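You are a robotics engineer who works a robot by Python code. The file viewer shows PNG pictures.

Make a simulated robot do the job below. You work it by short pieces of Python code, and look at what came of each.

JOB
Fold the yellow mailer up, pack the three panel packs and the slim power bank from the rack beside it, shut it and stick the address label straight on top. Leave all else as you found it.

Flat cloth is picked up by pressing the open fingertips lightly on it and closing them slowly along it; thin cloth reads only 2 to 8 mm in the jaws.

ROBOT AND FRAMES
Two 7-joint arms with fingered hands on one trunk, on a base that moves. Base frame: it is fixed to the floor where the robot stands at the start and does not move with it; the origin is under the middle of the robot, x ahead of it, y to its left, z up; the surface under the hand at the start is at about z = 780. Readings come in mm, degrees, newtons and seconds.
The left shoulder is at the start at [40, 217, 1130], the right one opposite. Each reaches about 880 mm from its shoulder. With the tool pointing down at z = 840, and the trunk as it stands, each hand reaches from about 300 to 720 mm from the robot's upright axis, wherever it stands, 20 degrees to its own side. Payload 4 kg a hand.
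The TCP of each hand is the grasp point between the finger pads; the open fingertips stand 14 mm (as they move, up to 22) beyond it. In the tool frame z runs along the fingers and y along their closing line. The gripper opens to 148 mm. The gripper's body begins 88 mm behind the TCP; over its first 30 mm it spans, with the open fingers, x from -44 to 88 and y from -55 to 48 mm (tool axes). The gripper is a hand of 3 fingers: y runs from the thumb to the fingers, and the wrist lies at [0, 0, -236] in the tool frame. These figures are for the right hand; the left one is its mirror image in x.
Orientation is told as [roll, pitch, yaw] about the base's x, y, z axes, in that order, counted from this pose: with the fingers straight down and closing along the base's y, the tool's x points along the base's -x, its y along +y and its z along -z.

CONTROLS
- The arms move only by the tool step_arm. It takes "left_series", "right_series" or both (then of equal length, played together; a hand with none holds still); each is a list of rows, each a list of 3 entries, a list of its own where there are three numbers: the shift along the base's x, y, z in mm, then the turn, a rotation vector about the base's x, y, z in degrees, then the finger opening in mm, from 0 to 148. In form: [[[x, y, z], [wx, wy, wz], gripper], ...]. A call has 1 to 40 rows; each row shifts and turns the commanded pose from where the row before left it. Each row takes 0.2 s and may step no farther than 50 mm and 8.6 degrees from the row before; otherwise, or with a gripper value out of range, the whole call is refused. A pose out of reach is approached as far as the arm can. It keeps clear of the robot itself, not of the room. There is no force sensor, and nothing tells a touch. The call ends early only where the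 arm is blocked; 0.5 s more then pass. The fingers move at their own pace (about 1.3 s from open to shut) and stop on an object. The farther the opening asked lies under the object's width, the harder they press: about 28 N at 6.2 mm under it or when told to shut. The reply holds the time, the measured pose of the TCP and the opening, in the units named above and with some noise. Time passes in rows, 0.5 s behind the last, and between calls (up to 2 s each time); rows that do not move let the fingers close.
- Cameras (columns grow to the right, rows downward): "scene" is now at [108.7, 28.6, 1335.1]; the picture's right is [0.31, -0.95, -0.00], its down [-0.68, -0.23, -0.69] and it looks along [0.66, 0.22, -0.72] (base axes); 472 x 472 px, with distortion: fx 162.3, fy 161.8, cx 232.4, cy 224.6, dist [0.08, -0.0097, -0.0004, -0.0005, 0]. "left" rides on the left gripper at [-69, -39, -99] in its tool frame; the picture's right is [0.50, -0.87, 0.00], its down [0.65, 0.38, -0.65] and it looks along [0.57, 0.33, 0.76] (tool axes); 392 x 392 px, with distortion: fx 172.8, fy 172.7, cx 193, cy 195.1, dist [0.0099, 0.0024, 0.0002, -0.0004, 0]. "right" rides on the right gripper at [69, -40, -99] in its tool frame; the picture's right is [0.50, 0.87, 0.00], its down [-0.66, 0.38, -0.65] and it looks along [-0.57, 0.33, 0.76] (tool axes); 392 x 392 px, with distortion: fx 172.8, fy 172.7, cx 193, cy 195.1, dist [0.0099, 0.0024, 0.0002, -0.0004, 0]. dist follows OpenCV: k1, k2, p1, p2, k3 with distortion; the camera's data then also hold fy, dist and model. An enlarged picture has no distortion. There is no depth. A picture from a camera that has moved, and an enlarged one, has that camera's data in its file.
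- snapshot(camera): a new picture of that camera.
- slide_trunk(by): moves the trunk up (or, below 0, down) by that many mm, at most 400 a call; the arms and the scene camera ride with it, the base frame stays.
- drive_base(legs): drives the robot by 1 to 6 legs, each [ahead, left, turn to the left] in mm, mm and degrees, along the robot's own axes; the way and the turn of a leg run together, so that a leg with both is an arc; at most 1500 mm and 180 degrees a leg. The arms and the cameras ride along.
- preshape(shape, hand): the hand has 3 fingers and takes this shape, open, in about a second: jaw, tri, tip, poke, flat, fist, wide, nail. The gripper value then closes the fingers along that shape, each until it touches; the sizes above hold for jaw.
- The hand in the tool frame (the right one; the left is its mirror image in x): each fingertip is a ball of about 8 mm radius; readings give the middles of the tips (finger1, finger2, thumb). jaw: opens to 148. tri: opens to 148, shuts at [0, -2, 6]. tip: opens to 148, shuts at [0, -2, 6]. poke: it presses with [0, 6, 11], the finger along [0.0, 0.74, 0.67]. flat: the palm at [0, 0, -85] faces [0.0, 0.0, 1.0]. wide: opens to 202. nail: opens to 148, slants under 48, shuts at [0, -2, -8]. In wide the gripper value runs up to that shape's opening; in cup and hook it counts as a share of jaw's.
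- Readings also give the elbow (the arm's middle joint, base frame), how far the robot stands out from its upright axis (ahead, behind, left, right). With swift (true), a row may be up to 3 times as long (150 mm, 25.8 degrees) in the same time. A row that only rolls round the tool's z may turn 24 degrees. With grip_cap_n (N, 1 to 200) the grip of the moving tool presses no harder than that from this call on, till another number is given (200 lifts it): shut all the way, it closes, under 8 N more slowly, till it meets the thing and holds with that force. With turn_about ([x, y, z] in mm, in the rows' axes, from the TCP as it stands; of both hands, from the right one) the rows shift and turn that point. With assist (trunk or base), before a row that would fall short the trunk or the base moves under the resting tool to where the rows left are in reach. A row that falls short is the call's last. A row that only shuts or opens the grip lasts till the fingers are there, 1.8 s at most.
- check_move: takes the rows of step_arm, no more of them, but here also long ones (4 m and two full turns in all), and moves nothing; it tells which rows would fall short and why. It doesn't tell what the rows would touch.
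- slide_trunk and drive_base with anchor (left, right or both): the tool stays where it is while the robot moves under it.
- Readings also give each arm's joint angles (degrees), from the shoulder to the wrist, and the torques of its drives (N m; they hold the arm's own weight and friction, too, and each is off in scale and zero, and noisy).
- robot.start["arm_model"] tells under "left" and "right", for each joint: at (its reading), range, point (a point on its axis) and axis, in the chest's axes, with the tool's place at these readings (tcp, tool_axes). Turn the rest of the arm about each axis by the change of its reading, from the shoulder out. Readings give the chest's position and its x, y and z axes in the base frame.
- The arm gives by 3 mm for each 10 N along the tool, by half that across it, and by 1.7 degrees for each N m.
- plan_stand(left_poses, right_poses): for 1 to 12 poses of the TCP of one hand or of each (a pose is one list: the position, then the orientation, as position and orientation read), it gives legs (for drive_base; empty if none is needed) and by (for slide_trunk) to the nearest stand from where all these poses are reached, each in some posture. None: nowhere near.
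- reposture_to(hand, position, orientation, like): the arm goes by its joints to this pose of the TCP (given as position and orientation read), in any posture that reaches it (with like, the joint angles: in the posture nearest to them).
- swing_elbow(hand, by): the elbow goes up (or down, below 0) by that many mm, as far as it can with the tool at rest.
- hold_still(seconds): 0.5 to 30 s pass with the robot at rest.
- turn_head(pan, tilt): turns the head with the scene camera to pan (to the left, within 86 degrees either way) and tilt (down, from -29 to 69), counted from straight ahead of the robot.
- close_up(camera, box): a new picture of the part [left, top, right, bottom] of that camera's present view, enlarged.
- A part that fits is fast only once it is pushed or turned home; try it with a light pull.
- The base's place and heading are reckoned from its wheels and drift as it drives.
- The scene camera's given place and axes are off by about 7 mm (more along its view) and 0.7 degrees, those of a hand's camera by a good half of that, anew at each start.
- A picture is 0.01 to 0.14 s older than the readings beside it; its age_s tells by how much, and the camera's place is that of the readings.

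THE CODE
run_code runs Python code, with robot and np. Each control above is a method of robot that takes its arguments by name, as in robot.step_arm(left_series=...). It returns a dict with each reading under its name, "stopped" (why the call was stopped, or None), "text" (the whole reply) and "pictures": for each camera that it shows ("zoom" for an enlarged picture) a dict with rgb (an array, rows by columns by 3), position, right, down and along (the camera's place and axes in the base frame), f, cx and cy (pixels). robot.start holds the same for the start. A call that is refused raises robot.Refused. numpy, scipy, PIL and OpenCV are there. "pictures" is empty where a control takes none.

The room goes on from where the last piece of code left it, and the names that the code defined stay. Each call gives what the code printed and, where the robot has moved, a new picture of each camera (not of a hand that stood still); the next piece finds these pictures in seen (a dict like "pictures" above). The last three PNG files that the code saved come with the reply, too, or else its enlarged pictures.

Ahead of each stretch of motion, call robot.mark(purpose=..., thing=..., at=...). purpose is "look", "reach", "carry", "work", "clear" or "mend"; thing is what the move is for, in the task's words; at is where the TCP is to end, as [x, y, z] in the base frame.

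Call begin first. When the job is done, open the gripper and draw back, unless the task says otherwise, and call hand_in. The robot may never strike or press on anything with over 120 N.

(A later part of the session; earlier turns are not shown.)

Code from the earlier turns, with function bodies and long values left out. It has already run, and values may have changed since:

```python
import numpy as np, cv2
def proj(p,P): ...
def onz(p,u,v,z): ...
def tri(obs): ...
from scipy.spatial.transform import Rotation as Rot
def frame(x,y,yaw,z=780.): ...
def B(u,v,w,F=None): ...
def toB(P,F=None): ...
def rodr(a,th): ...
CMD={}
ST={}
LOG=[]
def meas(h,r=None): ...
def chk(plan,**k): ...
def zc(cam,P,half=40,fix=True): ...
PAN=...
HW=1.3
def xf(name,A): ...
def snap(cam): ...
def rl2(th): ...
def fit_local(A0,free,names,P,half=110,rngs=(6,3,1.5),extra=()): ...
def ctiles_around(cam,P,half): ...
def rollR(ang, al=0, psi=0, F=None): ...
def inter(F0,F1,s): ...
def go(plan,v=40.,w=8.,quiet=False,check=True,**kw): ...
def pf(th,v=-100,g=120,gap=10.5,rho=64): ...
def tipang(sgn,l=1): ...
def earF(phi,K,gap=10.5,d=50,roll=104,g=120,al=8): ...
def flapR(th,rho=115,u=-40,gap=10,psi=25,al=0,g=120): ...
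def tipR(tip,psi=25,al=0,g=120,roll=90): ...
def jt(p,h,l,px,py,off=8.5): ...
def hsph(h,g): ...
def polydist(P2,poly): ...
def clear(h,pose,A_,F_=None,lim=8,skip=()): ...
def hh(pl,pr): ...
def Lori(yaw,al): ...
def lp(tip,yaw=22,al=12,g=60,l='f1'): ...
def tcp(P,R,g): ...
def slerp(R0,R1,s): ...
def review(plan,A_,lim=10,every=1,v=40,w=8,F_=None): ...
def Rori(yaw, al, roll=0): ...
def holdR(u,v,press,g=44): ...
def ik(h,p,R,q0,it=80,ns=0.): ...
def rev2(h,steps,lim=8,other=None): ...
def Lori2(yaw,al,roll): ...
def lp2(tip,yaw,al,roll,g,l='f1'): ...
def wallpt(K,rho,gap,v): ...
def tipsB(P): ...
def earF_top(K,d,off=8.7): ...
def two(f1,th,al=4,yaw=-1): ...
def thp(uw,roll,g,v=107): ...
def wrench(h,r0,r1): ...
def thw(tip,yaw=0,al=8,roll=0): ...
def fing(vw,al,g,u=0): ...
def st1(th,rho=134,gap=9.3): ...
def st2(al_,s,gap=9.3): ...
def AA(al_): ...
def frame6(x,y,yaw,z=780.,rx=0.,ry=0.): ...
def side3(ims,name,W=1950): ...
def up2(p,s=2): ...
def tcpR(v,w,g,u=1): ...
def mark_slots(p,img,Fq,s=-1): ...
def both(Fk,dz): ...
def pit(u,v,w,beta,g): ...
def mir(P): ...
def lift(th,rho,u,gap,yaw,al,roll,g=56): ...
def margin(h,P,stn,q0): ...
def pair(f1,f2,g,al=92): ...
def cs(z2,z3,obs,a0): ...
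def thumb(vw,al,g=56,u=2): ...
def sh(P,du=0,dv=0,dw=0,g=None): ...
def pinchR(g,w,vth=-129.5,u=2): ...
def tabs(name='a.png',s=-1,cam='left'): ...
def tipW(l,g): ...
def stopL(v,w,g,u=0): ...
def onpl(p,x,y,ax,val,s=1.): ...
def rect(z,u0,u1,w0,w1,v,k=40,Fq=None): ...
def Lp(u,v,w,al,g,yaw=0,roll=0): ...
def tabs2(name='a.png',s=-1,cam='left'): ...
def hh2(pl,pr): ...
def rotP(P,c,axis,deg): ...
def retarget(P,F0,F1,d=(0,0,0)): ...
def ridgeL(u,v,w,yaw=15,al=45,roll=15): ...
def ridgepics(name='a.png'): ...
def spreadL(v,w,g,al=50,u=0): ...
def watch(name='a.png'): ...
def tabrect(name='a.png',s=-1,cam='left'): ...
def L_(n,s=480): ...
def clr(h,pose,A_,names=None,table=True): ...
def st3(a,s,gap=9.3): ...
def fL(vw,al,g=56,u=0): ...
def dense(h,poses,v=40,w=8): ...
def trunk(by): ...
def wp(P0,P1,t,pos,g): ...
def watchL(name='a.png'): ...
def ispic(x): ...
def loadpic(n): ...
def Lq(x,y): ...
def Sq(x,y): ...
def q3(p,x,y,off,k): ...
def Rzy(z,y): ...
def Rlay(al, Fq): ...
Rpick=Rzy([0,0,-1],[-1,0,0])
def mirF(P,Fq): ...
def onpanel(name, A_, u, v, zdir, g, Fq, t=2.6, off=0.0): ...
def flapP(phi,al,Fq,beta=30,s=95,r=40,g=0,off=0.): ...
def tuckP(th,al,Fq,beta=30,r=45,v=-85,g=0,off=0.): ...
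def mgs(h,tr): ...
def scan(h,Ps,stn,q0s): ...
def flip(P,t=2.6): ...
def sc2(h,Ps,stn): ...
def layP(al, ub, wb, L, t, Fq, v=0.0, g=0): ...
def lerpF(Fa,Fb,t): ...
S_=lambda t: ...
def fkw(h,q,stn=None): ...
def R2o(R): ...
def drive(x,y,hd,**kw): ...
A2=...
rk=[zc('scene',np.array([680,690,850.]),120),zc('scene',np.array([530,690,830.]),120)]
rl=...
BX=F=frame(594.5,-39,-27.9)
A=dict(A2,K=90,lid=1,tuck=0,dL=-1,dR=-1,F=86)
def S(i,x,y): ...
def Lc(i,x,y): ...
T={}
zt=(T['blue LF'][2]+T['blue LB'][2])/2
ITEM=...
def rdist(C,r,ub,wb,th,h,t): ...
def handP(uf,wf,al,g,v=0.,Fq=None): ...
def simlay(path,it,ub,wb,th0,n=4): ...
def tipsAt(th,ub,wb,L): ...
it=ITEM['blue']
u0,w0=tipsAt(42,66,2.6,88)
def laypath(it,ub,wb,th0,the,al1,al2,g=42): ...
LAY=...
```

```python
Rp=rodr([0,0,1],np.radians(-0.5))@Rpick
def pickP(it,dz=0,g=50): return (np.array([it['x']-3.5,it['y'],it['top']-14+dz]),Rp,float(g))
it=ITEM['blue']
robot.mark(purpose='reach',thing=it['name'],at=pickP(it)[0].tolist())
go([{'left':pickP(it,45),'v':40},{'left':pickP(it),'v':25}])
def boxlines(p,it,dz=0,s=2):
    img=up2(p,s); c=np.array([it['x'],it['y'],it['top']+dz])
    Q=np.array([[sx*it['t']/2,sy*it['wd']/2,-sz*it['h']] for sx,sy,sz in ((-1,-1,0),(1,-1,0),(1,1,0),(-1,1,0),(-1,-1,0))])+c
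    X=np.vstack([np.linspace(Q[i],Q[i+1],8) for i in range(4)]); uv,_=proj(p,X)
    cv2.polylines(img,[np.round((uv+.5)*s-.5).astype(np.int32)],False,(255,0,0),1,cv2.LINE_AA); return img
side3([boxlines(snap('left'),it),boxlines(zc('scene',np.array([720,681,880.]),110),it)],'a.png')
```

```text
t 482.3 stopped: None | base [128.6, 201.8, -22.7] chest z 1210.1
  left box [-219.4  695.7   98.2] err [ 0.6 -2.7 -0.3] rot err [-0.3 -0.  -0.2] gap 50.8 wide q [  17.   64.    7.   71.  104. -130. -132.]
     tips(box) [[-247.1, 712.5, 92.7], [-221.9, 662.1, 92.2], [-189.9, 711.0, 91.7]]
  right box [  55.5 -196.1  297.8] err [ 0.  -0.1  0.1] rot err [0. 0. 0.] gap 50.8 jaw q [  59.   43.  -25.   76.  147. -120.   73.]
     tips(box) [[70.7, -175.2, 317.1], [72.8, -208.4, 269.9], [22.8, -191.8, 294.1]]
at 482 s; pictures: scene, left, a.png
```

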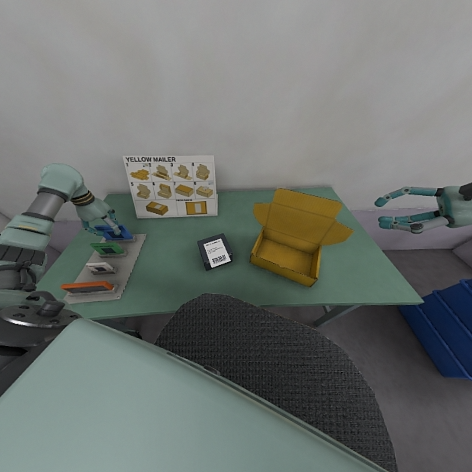

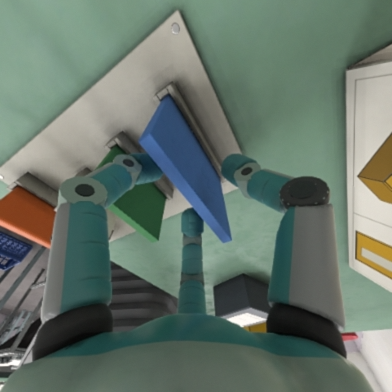

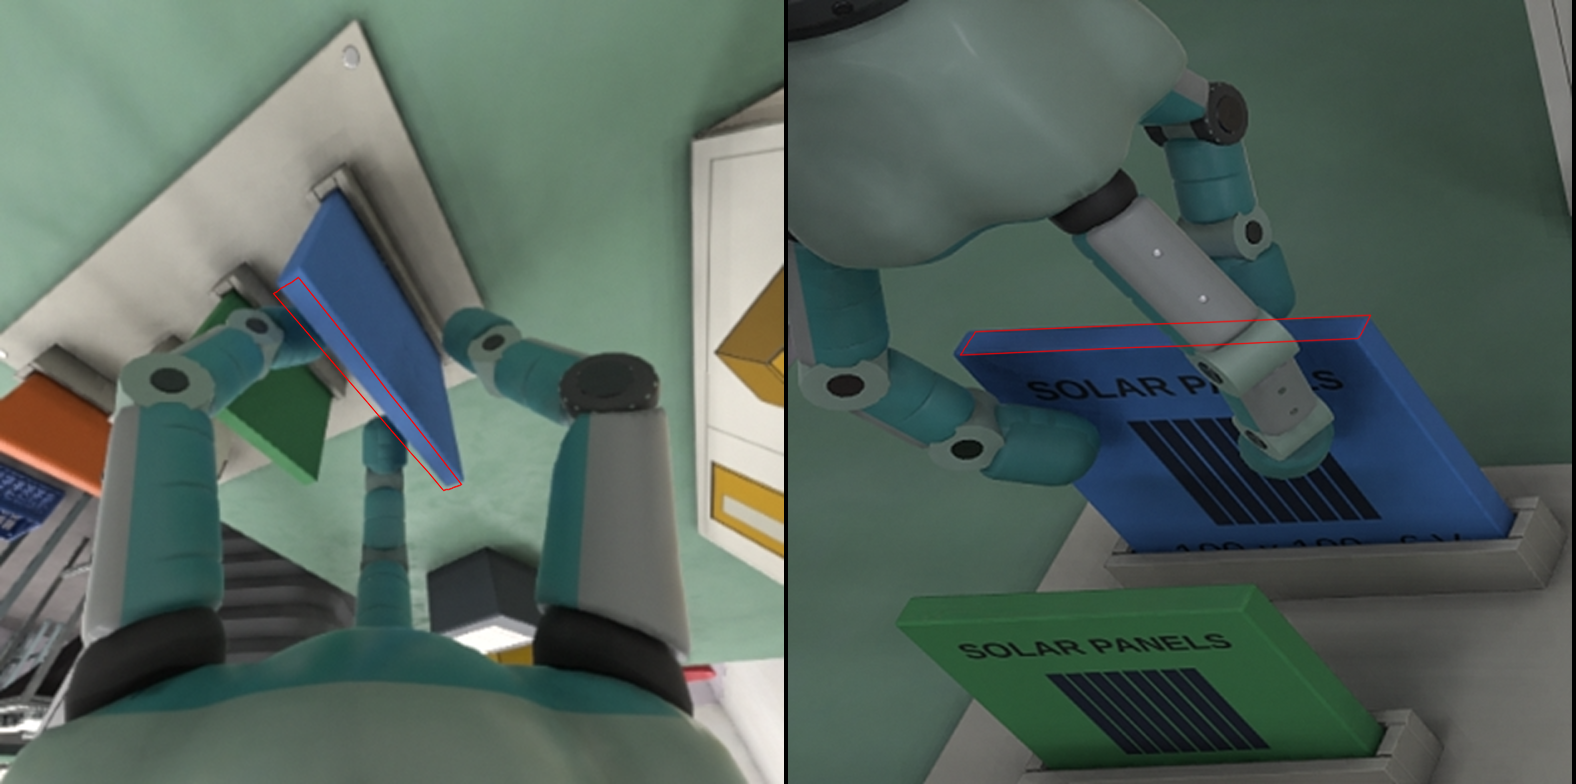

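```python
from scipy.interpolate import PchipInterpolator as PCH
def spl(h,way,v=42.,w=7.5,ease=(True,True),start=None):
    # flowing path through way-points; returns one step per row
    W=[tuple(start or CMD[h])]+list(way); R0_=W[len(W)//2][1]
    rv=np.array([Rot.from_matrix(P[1]@R0_.T).as_rotvec() for P in W]); p=np.array([P[0] for P in W]); g=np.array([P[2] for P in W],float)
    d=[max(np.linalg.norm(p[i+1]-p[i])/v,np.degrees(Rot.from_matrix(W[i+1][1]@W[i][1].T).magnitude())/w,0.3) for i in range(len(W)-1)]
    s=np.r_[0,np.cumsum(d)]; f=PCH(s,np.c_[p,rv,g]); ss=np.linspace(0,s[-1],400); X=f(ss)
    RR=Rot.from_rotvec(X[:,3:6]); c=np.r_[0,np.cumsum(np.maximum(np.maximum(np.linalg.norm(np.diff(X[:,:3],axis=0),axis=1)/v,np.degrees((RR[1:]*RR[:-1].inv()).magnitude())/w),1e-6))]
    a=[0.35,0.7] if ease[0] else []; b=[0.75,0.5,0.25] if ease[1] else []
    n=max(int(np.ceil(c[-1]-sum(a)-sum(b))),0); st=np.array(a+[1.]*n+b); st=np.cumsum(st)/st.sum()*c[-1]
    return [(x[:3],Rot.from_rotvec(x[3:6]).as_matrix()@R0_,float(np.round(x[6],1))) for x in f(np.interp(st,c,ss))]
def asplan(h,ps): return [{h:P,'v':49.5,'w':8.55} for P in ps]
for k in ITEM: ITEM[k]['x']+=1.5; ITEM[k]['y']+=0.5
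robot.mark(purpose='carry',thing=it['name'],at=B(-4,0,66).tolist())
go([{'left':pickP(it,0,50)},{'left':pickP(it,0,0)},{'left':pickP(it,0,0),'n':2}],grip_cap_n=18)
R0=ST
go([{'left':pickP(it,14,0),'v':7},{'left':pickP(it,50,0),'v':18}])
print(wrench('left',R0,ST),ST['left_fingertips'])
side3([boxlines(snap('left'),it,50),boxlines(zc('scene',np.array([720,681,900.]),130),it,50)],'a.png')
```

```text
t 485.1 stopped: None | base [128.6, 201.8, -22.7] chest z 1210.1
  left box [-218.   698.9   98. ] err [ 1.  -0.6 -0.5] rot err [-0.3 -0.  -0.2] gap 10.7 wide q [  18.   64.    7.   70.  104. -130. -132.]
     tips(box) [[-224.4, 700.4, 94.1], [-219.4, 690.8, 95.3], [-204.6, 705.9, 92.4]]
  right box [  55.6 -195.8  297.7] err [0.1 0.2 0. ] rot err [0. 0. 0.] gap 50.8 jaw q [  59.   43.  -25.   76.  147. -120.   73.]
     tips(box) [[70.7, -174.9, 317.0], [72.9, -208.1, 269.8], [22.9, -191.5, 294.0]]
t 486.5 stopped: None | base [128.5, 201.8, -22.7] chest z 1210.1
  left box [-219.1  699.3  148.7] err [-0.1 -0.3  0.2] rot err [-0.2 -0.2  0.2] gap 10.9 wide q [  21.   69.    2.   72.  113. -134. -126.]
     tips(box) [[-225.7, 700.6, 144.1], [-220.4, 691.1, 146.0], [-205.7, 706.3, 143.1]]
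  right box [  55.5 -196.   297.7] err [0. 0. 0.] rot err [0. 0. 0.] gap 50.8 jaw q [  59.   43.  -25.   76.  147. -120.   73.]
     tips(box) [[70.6, -175.1, 317.0], [72.7, -208.3, 269.8], [22.8, -191.7, 294.0]]
(array([ 1.5,  1.2, -0. , -0.9,  0.2, -0.2, -0. ]), array([12.9,  8.7,  5.5]), array([-2.5,  3.9,  0. ])) [[-4.3, 5.3, 4.6], [6.6, 5.0, 2.7], [-0.1, -15.1, 5.6]]
at 487 s; pictures: scene, left, a.png
```

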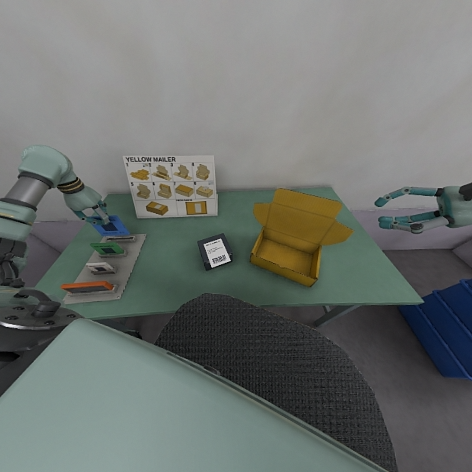

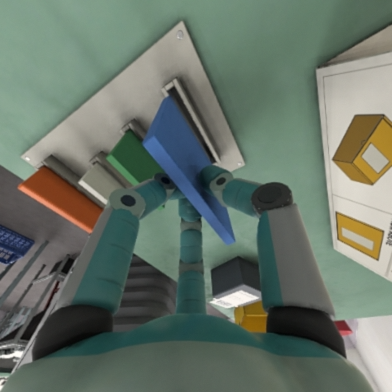

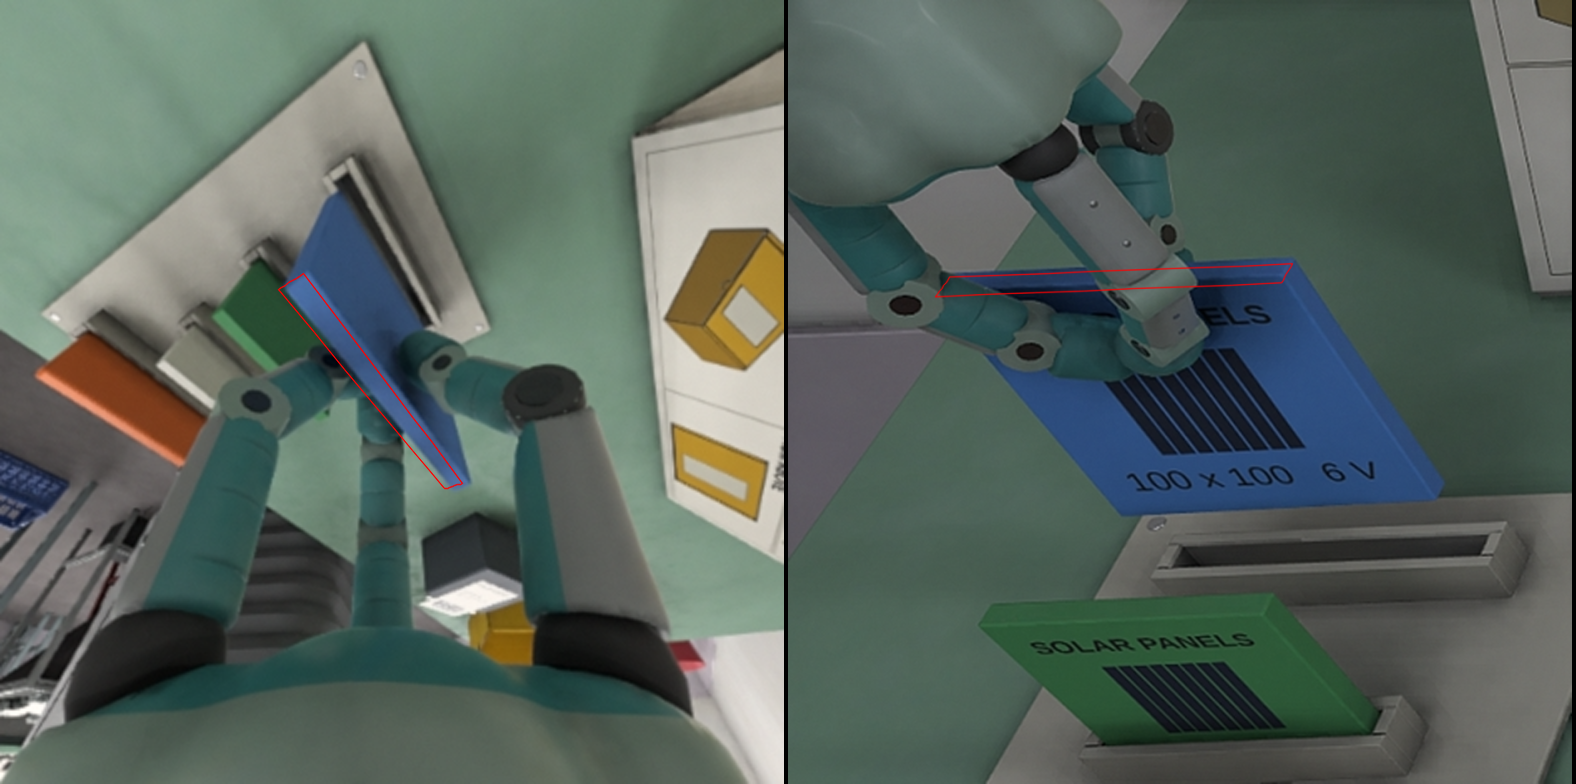

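```python
def itemP(it,al,ub,wb,v=0.,g=0.,yo=-4.5):
    a=np.radians(al); z=np.array([np.cos(a),0,-np.sin(a)]); y=np.array([-np.sin(a),0,-np.cos(a)])
    return (B(*(np.array([ub,v,wb])-y*(yo+it['t']/2)-z*(it['h']-14))),Rlay(al,BX),float(g))
def mixR(Ra,Rb,t): return Rot.from_rotvec(Rot.from_matrix(Rb@Ra.T).as_rotvec()*t).as_matrix()@Ra
def itemclear(it,ps):
    Lq_=np.array([[x,-4.5,z] for x in np.linspace(-it['wd']/2,it['wd']/2,5) for z in np.linspace(-14,it['h']-14,4)]); best={}
    for P in ps:
        W=P[0]+Lq_@P[1].T; Q=toB(W)
        for n in PAN:
            if n=='base': continue
            Rn,t=xf(n,A); L=(Q-t)@Rn; best[n]=min(best.get(n,999),(np.hypot(polydist(L[:,:2],PAN[n][3]),L[:,2]-HW)-1.3-it['t']/2).min())
        k=(W[:,0]>500)&(W[:,0]<740)&(W[:,1]>160)&(W[:,1]<360)
        if k.any(): best['disp']=min(best.get('disp',999),W[k,2].min()-856)
    return {k:int(v) for k,v in best.items() if v<60}
def carryway(it,key,stop=26):
    ub,wb,th0=LAY[key][:3]; Pa=itemP(it,62,25,118,v=150); Pb=itemP(it,56,38,88,v=18); Pc=itemP(it,th0+5,ub-8,wb+stop)
    z1=max(it['top']+36,905+it['h']-14)
    return [(np.array([it['x']-22,560,z1]),mixR(Rp,Pa[1],0.2),0.),(np.array([(it['x']+Pa[0][0])/2-15,340,z1+18]),mixR(Rp,Pa[1],0.65),0.),Pa,Pb,Pc]
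ps=spl('left',carryway(it,'blue'),v=44); print(len(ps),itemclear(it,ps))
rev2('left',[(P,{}) for P in ps[::2]+ps[-1:]],lim=25)
chk(asplan('left',ps))
```

```text
22 {'K': 10, 'lid': 23, 'eFL': 57, 'eKL': 30, 'dL': 34, 'oL': 27, 'sL': 24, 'iL': 24, 'eKR': 59, 'sR': 56, 'iR': 55, 'disp': 54}
   [-215, 689, 158]  [23, 72, -5, 74, 115, -129, -126] hh 856 {} 
   [-196, 634, 199]  [27, 78, -13, 88, 123, -126, -116] hh 795 {} 
   [-170, 559, 223]  [36, 78, -22, 102, 125, -125, -104] hh 715 {} 
   [-144, 479, 232]  [47, 74, -32, 114, 123, -124, -94] hh 634 {} 
   [-116, 400, 237]  [58, 67, -43, 123, 119, -124, -83] hh 553 {} 
   [-86, 322, 234]  [67, 57, -55, 127, 114, -124, -74] hh 473 {} 
   [-54, 245, 222]  [72, 46, -65, 125, 105, -121, -70] hh 395 {} 
   [-25, 168, 205]  [75, 34, -74, 121, 96, -118, -66] hh 319 {} 
   [-15, 87, 190]  [78, 22, -82, 116, 90, -117, -57] hh 245 {} 
   [-13, 13, 158]  [76, 11, -90, 111, 80, -116, -50] hh 188 {} 
   [-7, 1, 108]  [69, 9, -94, 108, 63, -113, -50] hh 196 {} 
   [-6, 0, 97]  [66, 9, -94, 107, 60, -113, -50] hh 201 {} 
22 rows: every row is in reach
left fingertips at the last pose, as now bent (base frame): [[590.0, -33.0, 870.0], [584.0, -42.0, 871.0], [601.0, -43.0, 882.0]]
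at 487 s; pictures: scene
```

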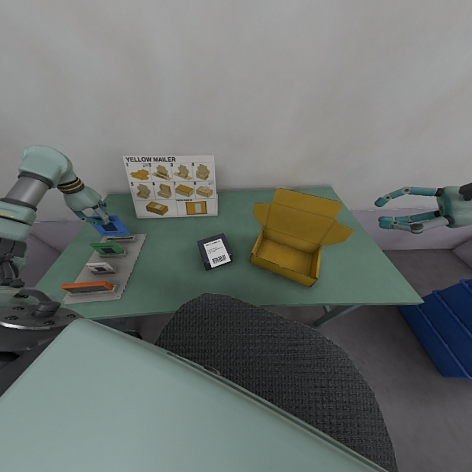

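```python
go(asplan('left',ps))
def heldlines(p,it,s=2,yo=-4.5):
    img=up2(p,s); c,R=meas('left')
    for y in (yo-it['t']/2,yo+it['t']/2):
        Q=np.array([[sx*it['wd']/2,y,-14+sz*it['h']] for sx,sz in ((-1,0),(1,0),(1,1),(-1,1),(-1,0))])@R.T+c
        X=np.vstack([np.linspace(Q[i],Q[i+1],8) for i in range(4)]); uv,_=proj(p,X)
        cv2.polylines(img,[np.round((uv+.5)*s-.5).astype(np.int32)],False,(255,0,0),1,cv2.LINE_AA)
    return img
def lookin(it,held=True):
    z=[zc('right',B(0,0,50),130),zc('scene',B(0,0,50),150),snap('left')]
    side3([heldlines(p,it) if held else up2(p) for p in z],'a.png'); return z
z=lookin(it)
```

```text
t 492.2 stopped: None | base [128.6, 201.8, -22.7] chest z 1207.2
  left box [-4.9  0.7 97.5] err [1.4 0.7 0.3] rot err [0.1 0.2 0. ] gap 10.3 wide q [  52.    8.  -76.  109.   54. -124.  -62.]
     tips(box) [[-5.7, 5.0, 90.5], [-6.7, -5.9, 92.1], [10.0, 0.8, 103.7]]
  right box [  55.  -198.9  297.2] err [-0.5 -2.9 -0.5] rot err [0.1 0.1 0.1] gap 50.8 jaw q [  59.   43.  -25.   76.  147. -120.   74.]
     tips(box) [[70.1, -178.0, 316.5], [72.2, -211.1, 269.3], [22.2, -194.6, 293.5]]
at 492 s; pictures: scene, left, a.png
```

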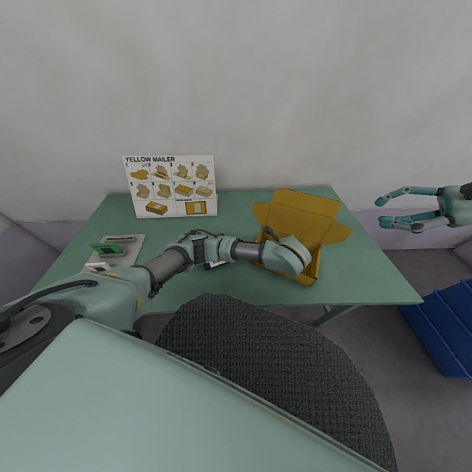

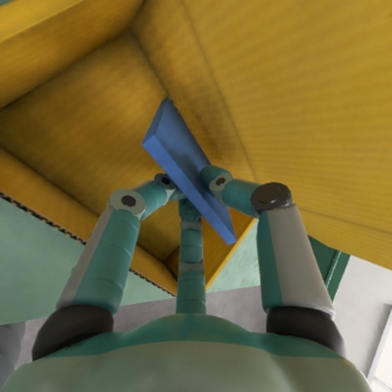

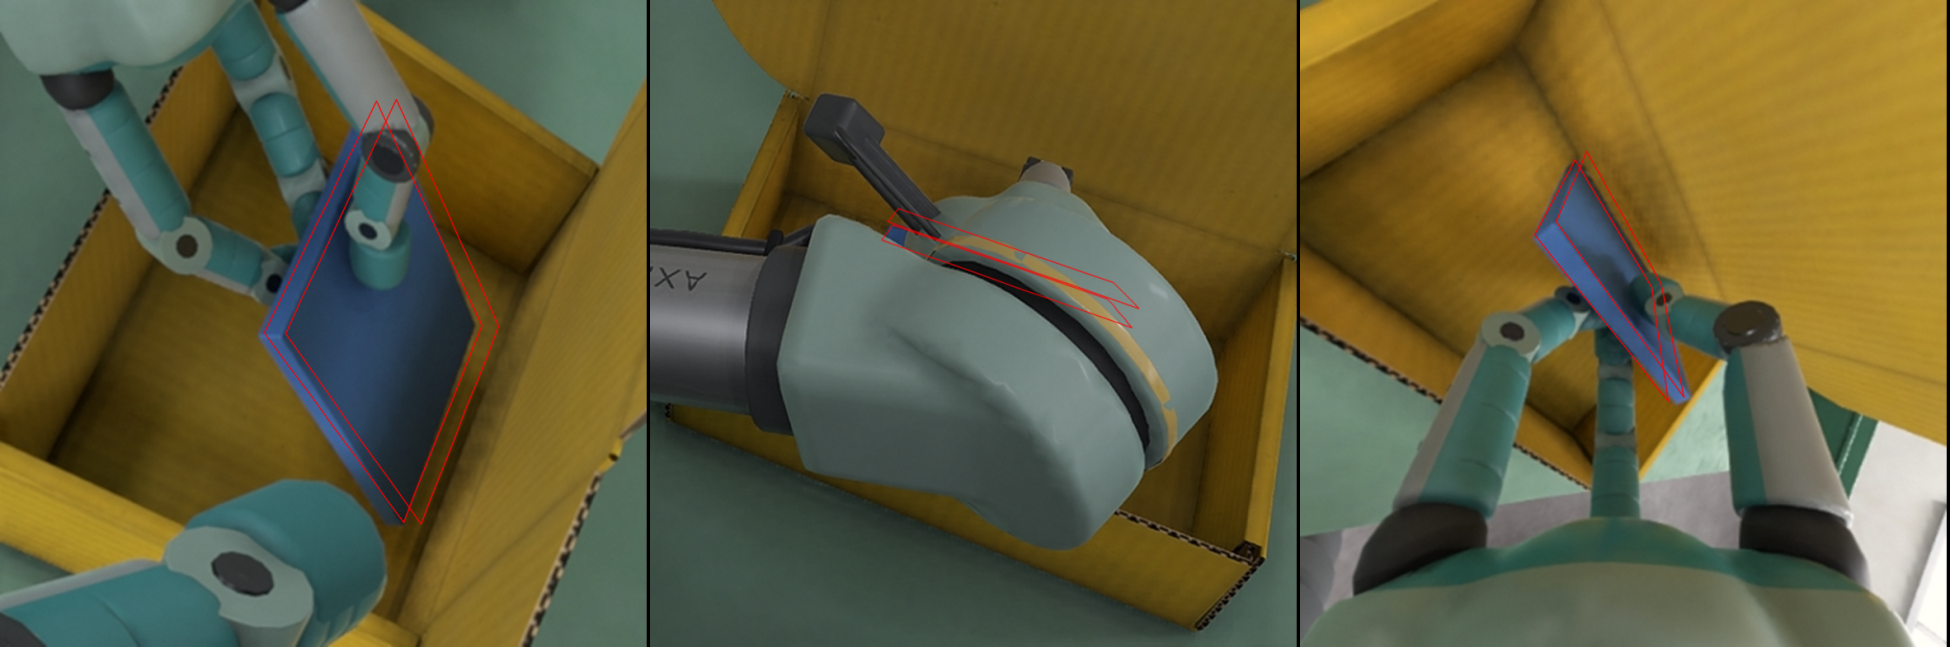

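```python
print({k:v for k,v in ST.items() if 'elbow' in k})
def layrun(it,key,g=46,v=0.):
    ub,wb,th0=LAY[key][:3]; Pt=itemP(it,th0,ub,wb+0.5,v); lp=laypath(it,*LAY[key],g=g)
    Po=(Pt[0],Pt[1],float(g))
    go(asplan('left',spl('left',[Pt],v=12,w=3,ease=(False,True))),quiet=True)
    robot.mark(purpose='clear',thing=it['name'],at=handP(*lp[-1],v)[0].tolist())
    ps=spl('left',[handP(*x,v) for x in lp[2:5]],v=11,w=5,ease=(False,False),start=Po)
    go([{'left':Po,'n':3,'ramp':True}]+asplan('left',ps))
    return lp
lp=layrun(it,'blue')
z=lookin(it,False); print({k:v for k,v in ST.items() if 'elbow' in k})
```

```text
{'left_elbow': [528.8, 299.8, 988.2], 'right_elbow': [221.8, -328.9, 1089.0]}
t 497.8 stopped: None | base [128.6, 201.8, -22.7] chest z 1207.2
  left box [-30.5  -0.2  43.5] err [ 1.8 -0.2 -0.4] rot err [-0.1  0.2  0.2] gap 45.2 wide q [  58.    5.  -71.   88.   91. -122.  -70.]
     tips(box) [[-44.3, 26.8, 35.4], [-45.7, -27.8, 34.9], [1.4, -0.7, 42.3]]
  right box [  55.  -199.   297.3] err [-0.5 -3.  -0.4] rot err [ 0.1  0.  -0. ] gap 50.8 jaw q [  59.   43.  -25.   76.  147. -120.   74.]
     tips(box) [[70.1, -178.1, 316.6], [72.3, -211.2, 269.4], [22.3, -194.7, 293.6]]
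{'left_elbow': [540.7, 268.7, 1019.7], 'right_elbow': [223.1, -325.6, 1088.7]}
at 498 s; pictures: scene, left, a.png
```

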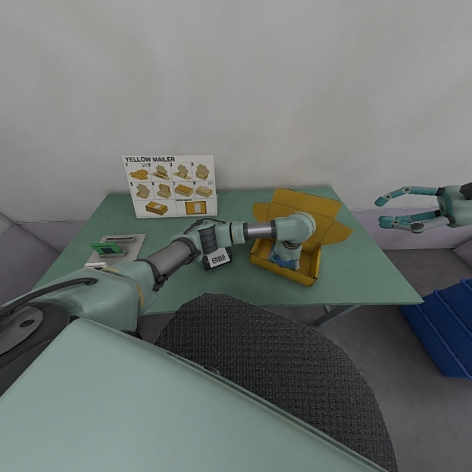

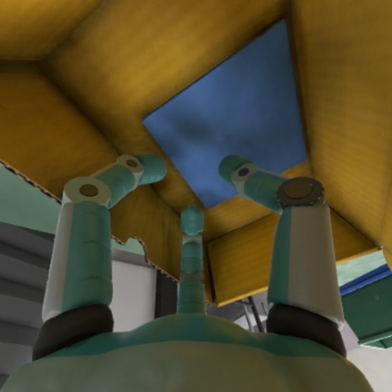

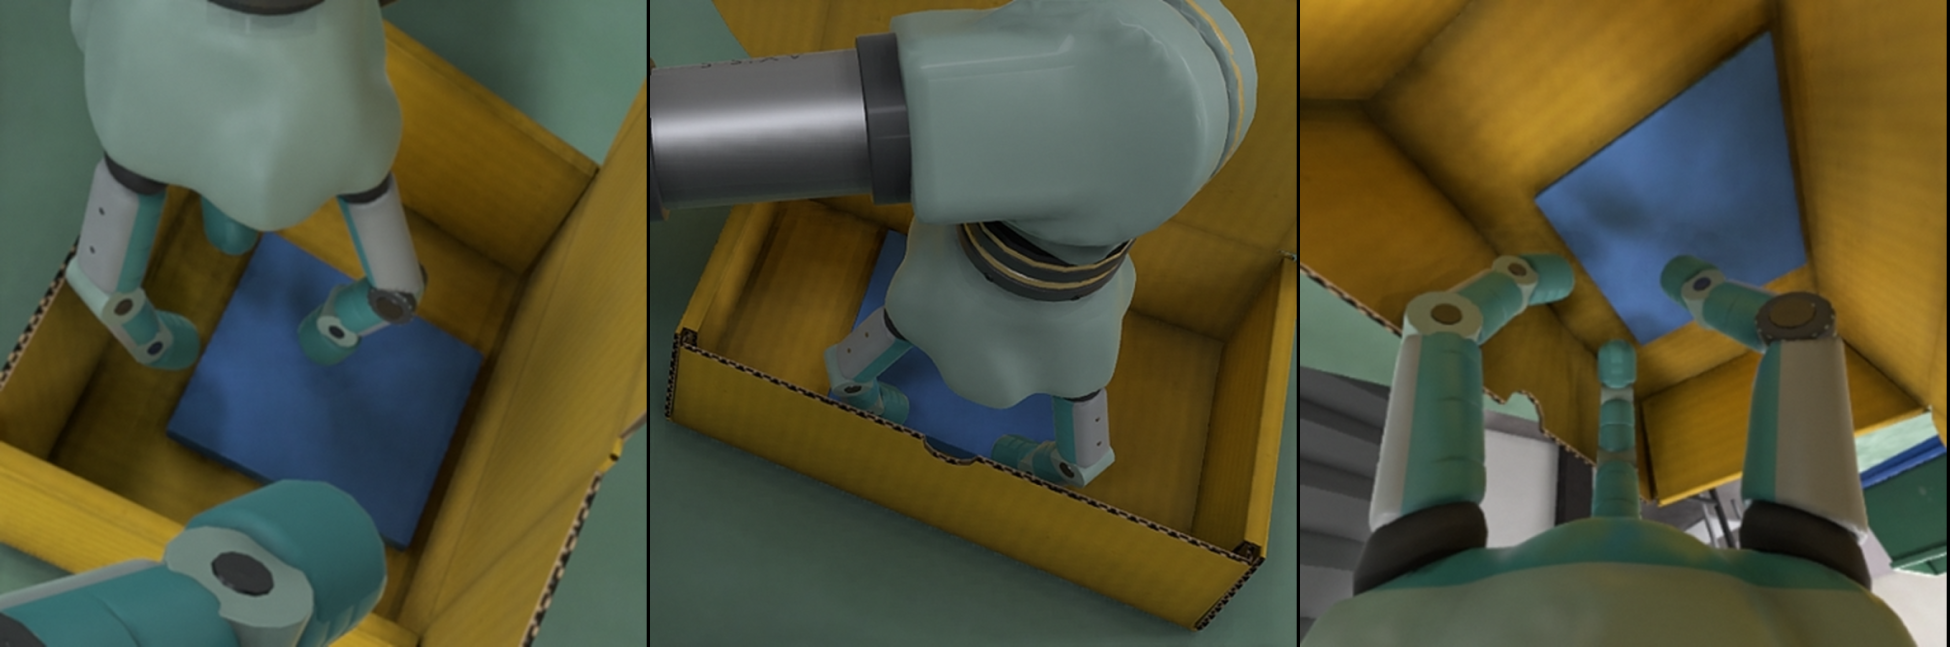

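```python
for r in LOG[-3:]: print(r['left_elbow'],np.round(r['left_joint angles']),r['chest position'])
p,R,pts=fkw('left',np.array(LOG[-2]['left_joint angles'])); print(np.round(pts))
z=[zc('scene',np.array([560,250,920.]),220),zc('right',np.array([560,250,920.]),220)]
side3([up2(p) for p in z],'a.png')
zz=zc('right',B(0,0,20),130)
for x,y in ((167,434),(403,549),(483,355),(265,235)): print(np.round(onpl(zc('right',B(0,0,50),130),x,y,2,11.1,647/392),1))
```

```text
[528.8, 299.8, 988.2] [  52.    8.  -76.  109.   54. -124.  -62.] [135.3, 203.7, 1207.2]
[523.1, 310.4, 978.7] [  50.    9.  -82.  107.   42. -115.  -62.] [134.8, 203.8, 1207.3]
[540.7, 268.7, 1019.7] [  58.    5.  -71.   88.   91. -122.  -70.] [135.4, 203.5, 1207.2]
[[ 223.  324. 1208.]
 [ 250.  389. 1208.]
 [ 334.  373. 1139.]
 [ 523.  308.  977.]
 [ 508.  215.  975.]
 [ 434.   45. 1009.]
 [ 470.   26.  972.]]
[-39.3 -55.8  11.1]
[ 65.4 -55.6  11.1]
[66.7 53.1 11.1]
[-39.8  50.5  11.1]
at 498 s; pictures: a.png
```

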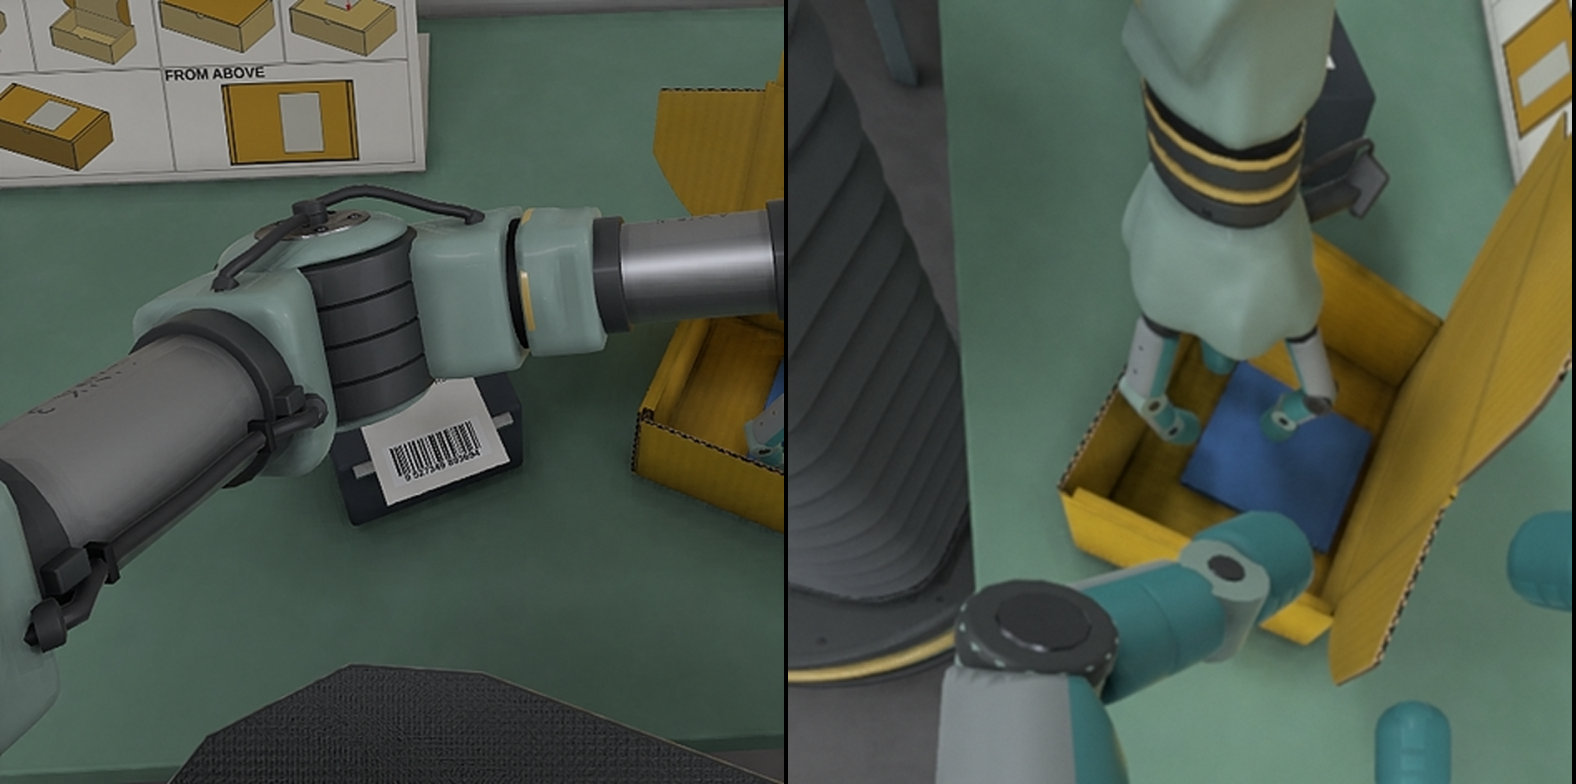

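```python
def reachway(it):
    Pa=(B(-40,40,140),mixR(CMD['left'][1],Rp,0.15),50.); Pb=(np.array([it['x']*0.5+290,330,965.]),mixR(CMD['left'][1],Rp,0.7),50.)
    return [Pa,Pb,(np.array([it['x']-5,610,it['top']+62]),Rp,50.),pickP(it,44),pickP(it)]
it=ITEM['green']
robot.mark(purpose='reach',thing=it['name'],at=pickP(it)[0].tolist())
trunk(52)
ps=spl('left',reachway(it),v=46); print(len(ps))
print([clear('left',P,A,BX,15) for P in ps[:8]],[np.round(P[0]).astype(int).tolist() for P in ps[-8:]])
go(asplan('left',ps))
side3([boxlines(snap('left'),it),boxlines(zc('scene',np.array([it['x'],681,860.]),110),it)],'a.png')
```

```text
t 499.1 stopped: None | base [128.6, 201.8, -22.7] chest z 1261.1
  left box [-31.6   0.2  95.6] err [ 0.8  0.2 -0.3] rot err [-0.1  0.2  0.2] gap 45.2 wide q [  57.    4.  -70.   87.   90. -123.  -70.]
     tips(box) [[-45.3, 27.3, 87.5], [-46.8, -27.3, 87.0], [0.4, -0.2, 94.4]]
  right box [  56.3 -197.8  350.4] err [ 0.8 -1.7  0.7] rot err [0.1 0.1 0.1] gap 50.8 jaw q [  59.   43.  -25.   76.  147. -120.   74.]
     tips(box) [[71.4, -176.8, 369.7], [73.5, -210.0, 322.5], [23.6, -193.5, 346.7]]
20
['', '', '', '', '', '', '', ''] [[641, 489, 954], [647, 534, 948], [651, 578, 940], [653, 622, 931], [654, 665, 918], [654, 682, 892], [654, 682, 869], [654, 682, 858]]
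t 503.8 stopped: None | base [128.6, 201.8, -22.7] chest z 1261.6
  left box [-283.9  667.2   79.5] err [0.8 2.3 1.5] rot err [-0.  -0.1 -0.1] gap 48.7 wide q [  27.   90.  -60.   84.  112.  -67. -147.]
     tips(box) [[-311.3, 684.9, 73.9], [-284.6, 634.1, 73.2], [-254.7, 682.5, 73.5]]
  right box [  55.8 -196.1  350.9] err [ 0.4 -0.   1.2] rot err [0.  0.  0.1] gap 50.8 jaw q [  59.   43.  -25.   75.  147. -120.   73.]
     tips(box) [[70.9, -175.1, 370.2], [73.1, -208.3, 323.0], [23.1, -191.8, 347.2]]
at 504 s; pictures: scene, right, left, a.png
```

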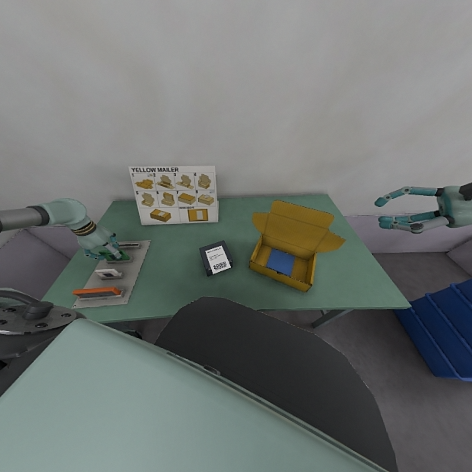

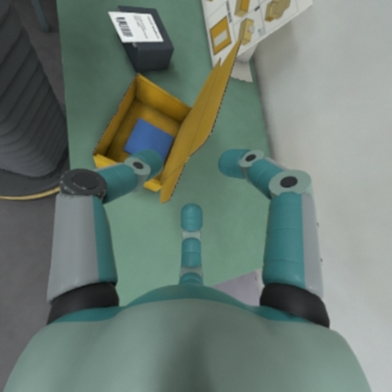

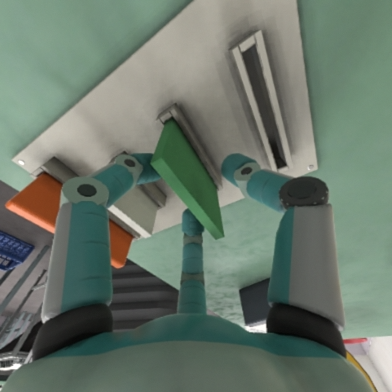

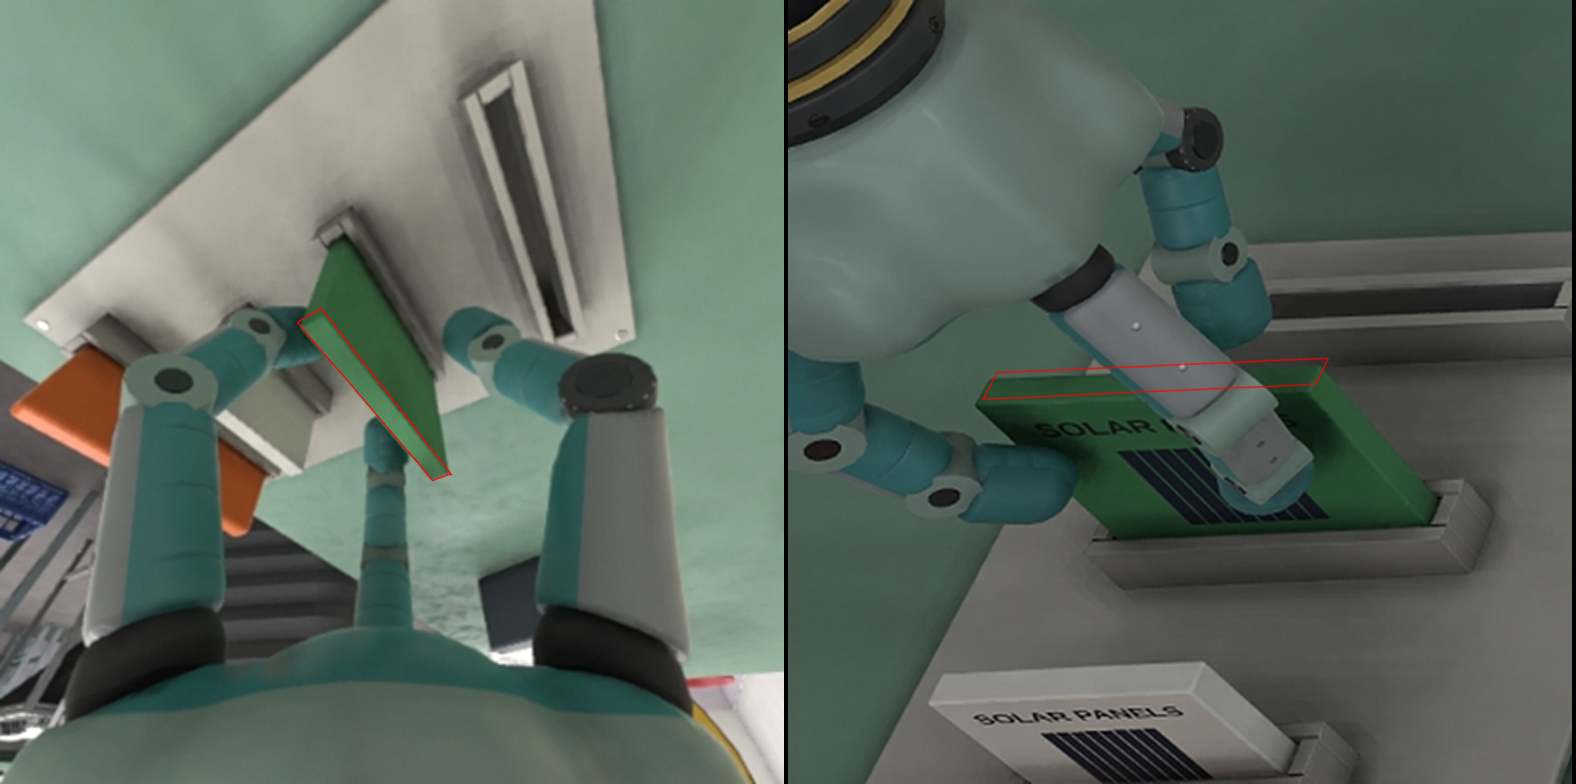

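```python
def grabcarry(it,key,cap=18):
    robot.mark(purpose='carry',thing=it['name'],at=itemP(it,LAY[key][2],*LAY[key][:2])[0].tolist())
    go([{'left':pickP(it,0,0)},{'left':pickP(it,0,0),'n':2}],grip_cap_n=cap,quiet=True)
    print('gap',ST['left_finger_gap'],ST['left_fingertips'])
    if not it['t']-3.5<ST['left_finger_gap']<it['t']+5: raise RuntimeError('odd grip')
    up=[pickP(it,z,0) for z in (5,13,25,42)]
    ps=up+spl('left',carryway(it,key,stop=20),v=44,start=up[-1]); print(len(ps),itemclear(it,ps))
    go(asplan('left',ps)); print(ST['left_elbow'])
grabcarry(it,'green')
z=lookin(it)
```

```text
gap 9.4 [[-4.7, 6.8, 6.0], [7.6, 7.9, 3.2], [0.8, -12.1, 5.3]]
26 {'K': 18, 'lid': 27, 'eKL': 34, 'dL': 29, 'oL': 29, 'sL': 28, 'iL': 28, 'disp': 54}
t 512.0 stopped: None | base [128.6, 201.8, -22.7] chest z 1260.1
  left box [-1.5 -0.1 84.2] err [ 0.7 -0.1  1.3] rot err [-0.3  0.  -0.4] gap 9.3 wide q [  47.    9.  -81.  102.   38. -108.  -68.]
     tips(box) [[-1.6, 1.7, 76.7], [-3.6, -8.9, 78.2], [12.0, -0.6, 89.1]]
  right box [  57.5 -200.3  351. ] err [ 2.  -4.2  1.3] rot err [0. 0. 0.] gap 50.8 jaw q [  59.   43.  -26.   76.  147. -120.   74.]
     tips(box) [[72.6, -179.3, 370.3], [74.8, -212.6, 323.1], [24.8, -196.0, 347.3]]
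[509.0, 315.3, 1013.5]
at 512 s; pictures: scene, left, a.png
```

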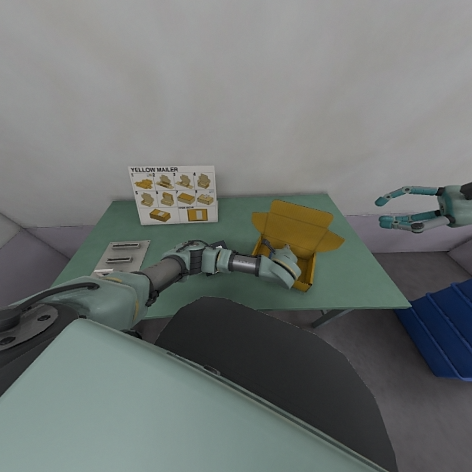

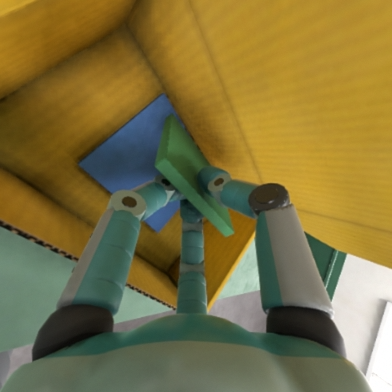

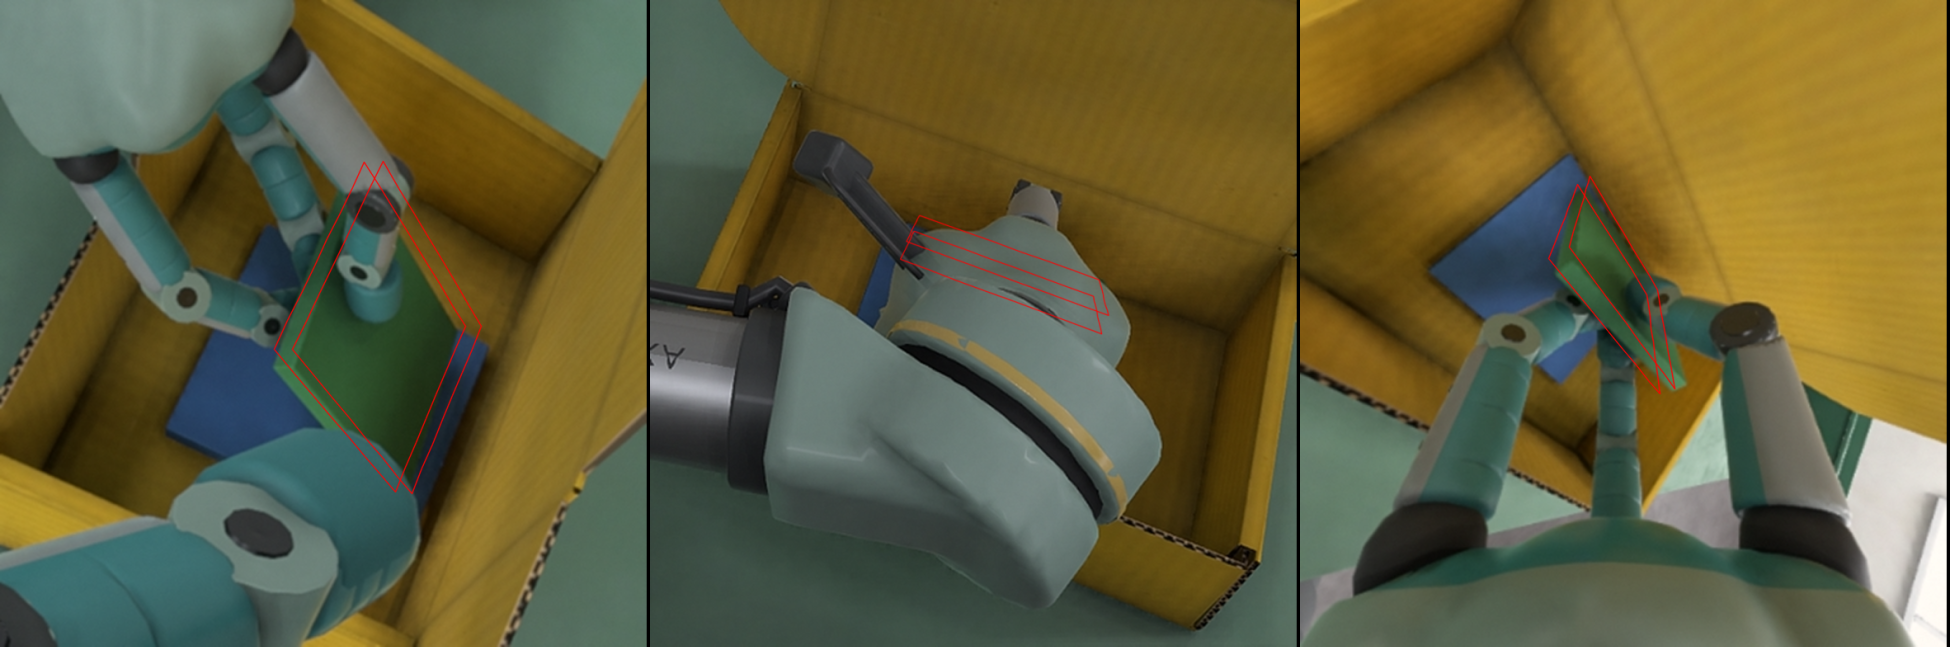

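```python
lp=layrun(it,'green',g=44)
z=lookin(it,False); print([r['left_elbow'] for r in LOG[-2:]])
```

```text
t 516.7 stopped: None | base [128.6, 201.8, -22.7] chest z 1259.9
  left box [-24.8   0.1  42.6] err [0.6 0.1 2.1] rot err [-0.5 -0.2 -0.2] gap 43.8 wide q [  50.    7.  -76.   91.   66. -110.  -75.]
     tips(box) [[-36.7, 25.3, 31.7], [-36.9, -24.7, 31.9], [4.7, 0.0, 46.6]]
  right box [  57.5 -200.1  350.9] err [ 2.  -4.   1.2] rot err [0. 0. 0.] gap 50.8 jaw q [  59.   43.  -26.   76.  147. -120.   74.]
     tips(box) [[72.6, -179.1, 370.2], [74.7, -212.3, 323.0], [24.8, -195.7, 347.2]]
[[501.2, 319.4, 1004.7], [519.0, 293.9, 1030.6]]
at 517 s; pictures: scene, left, a.png
```

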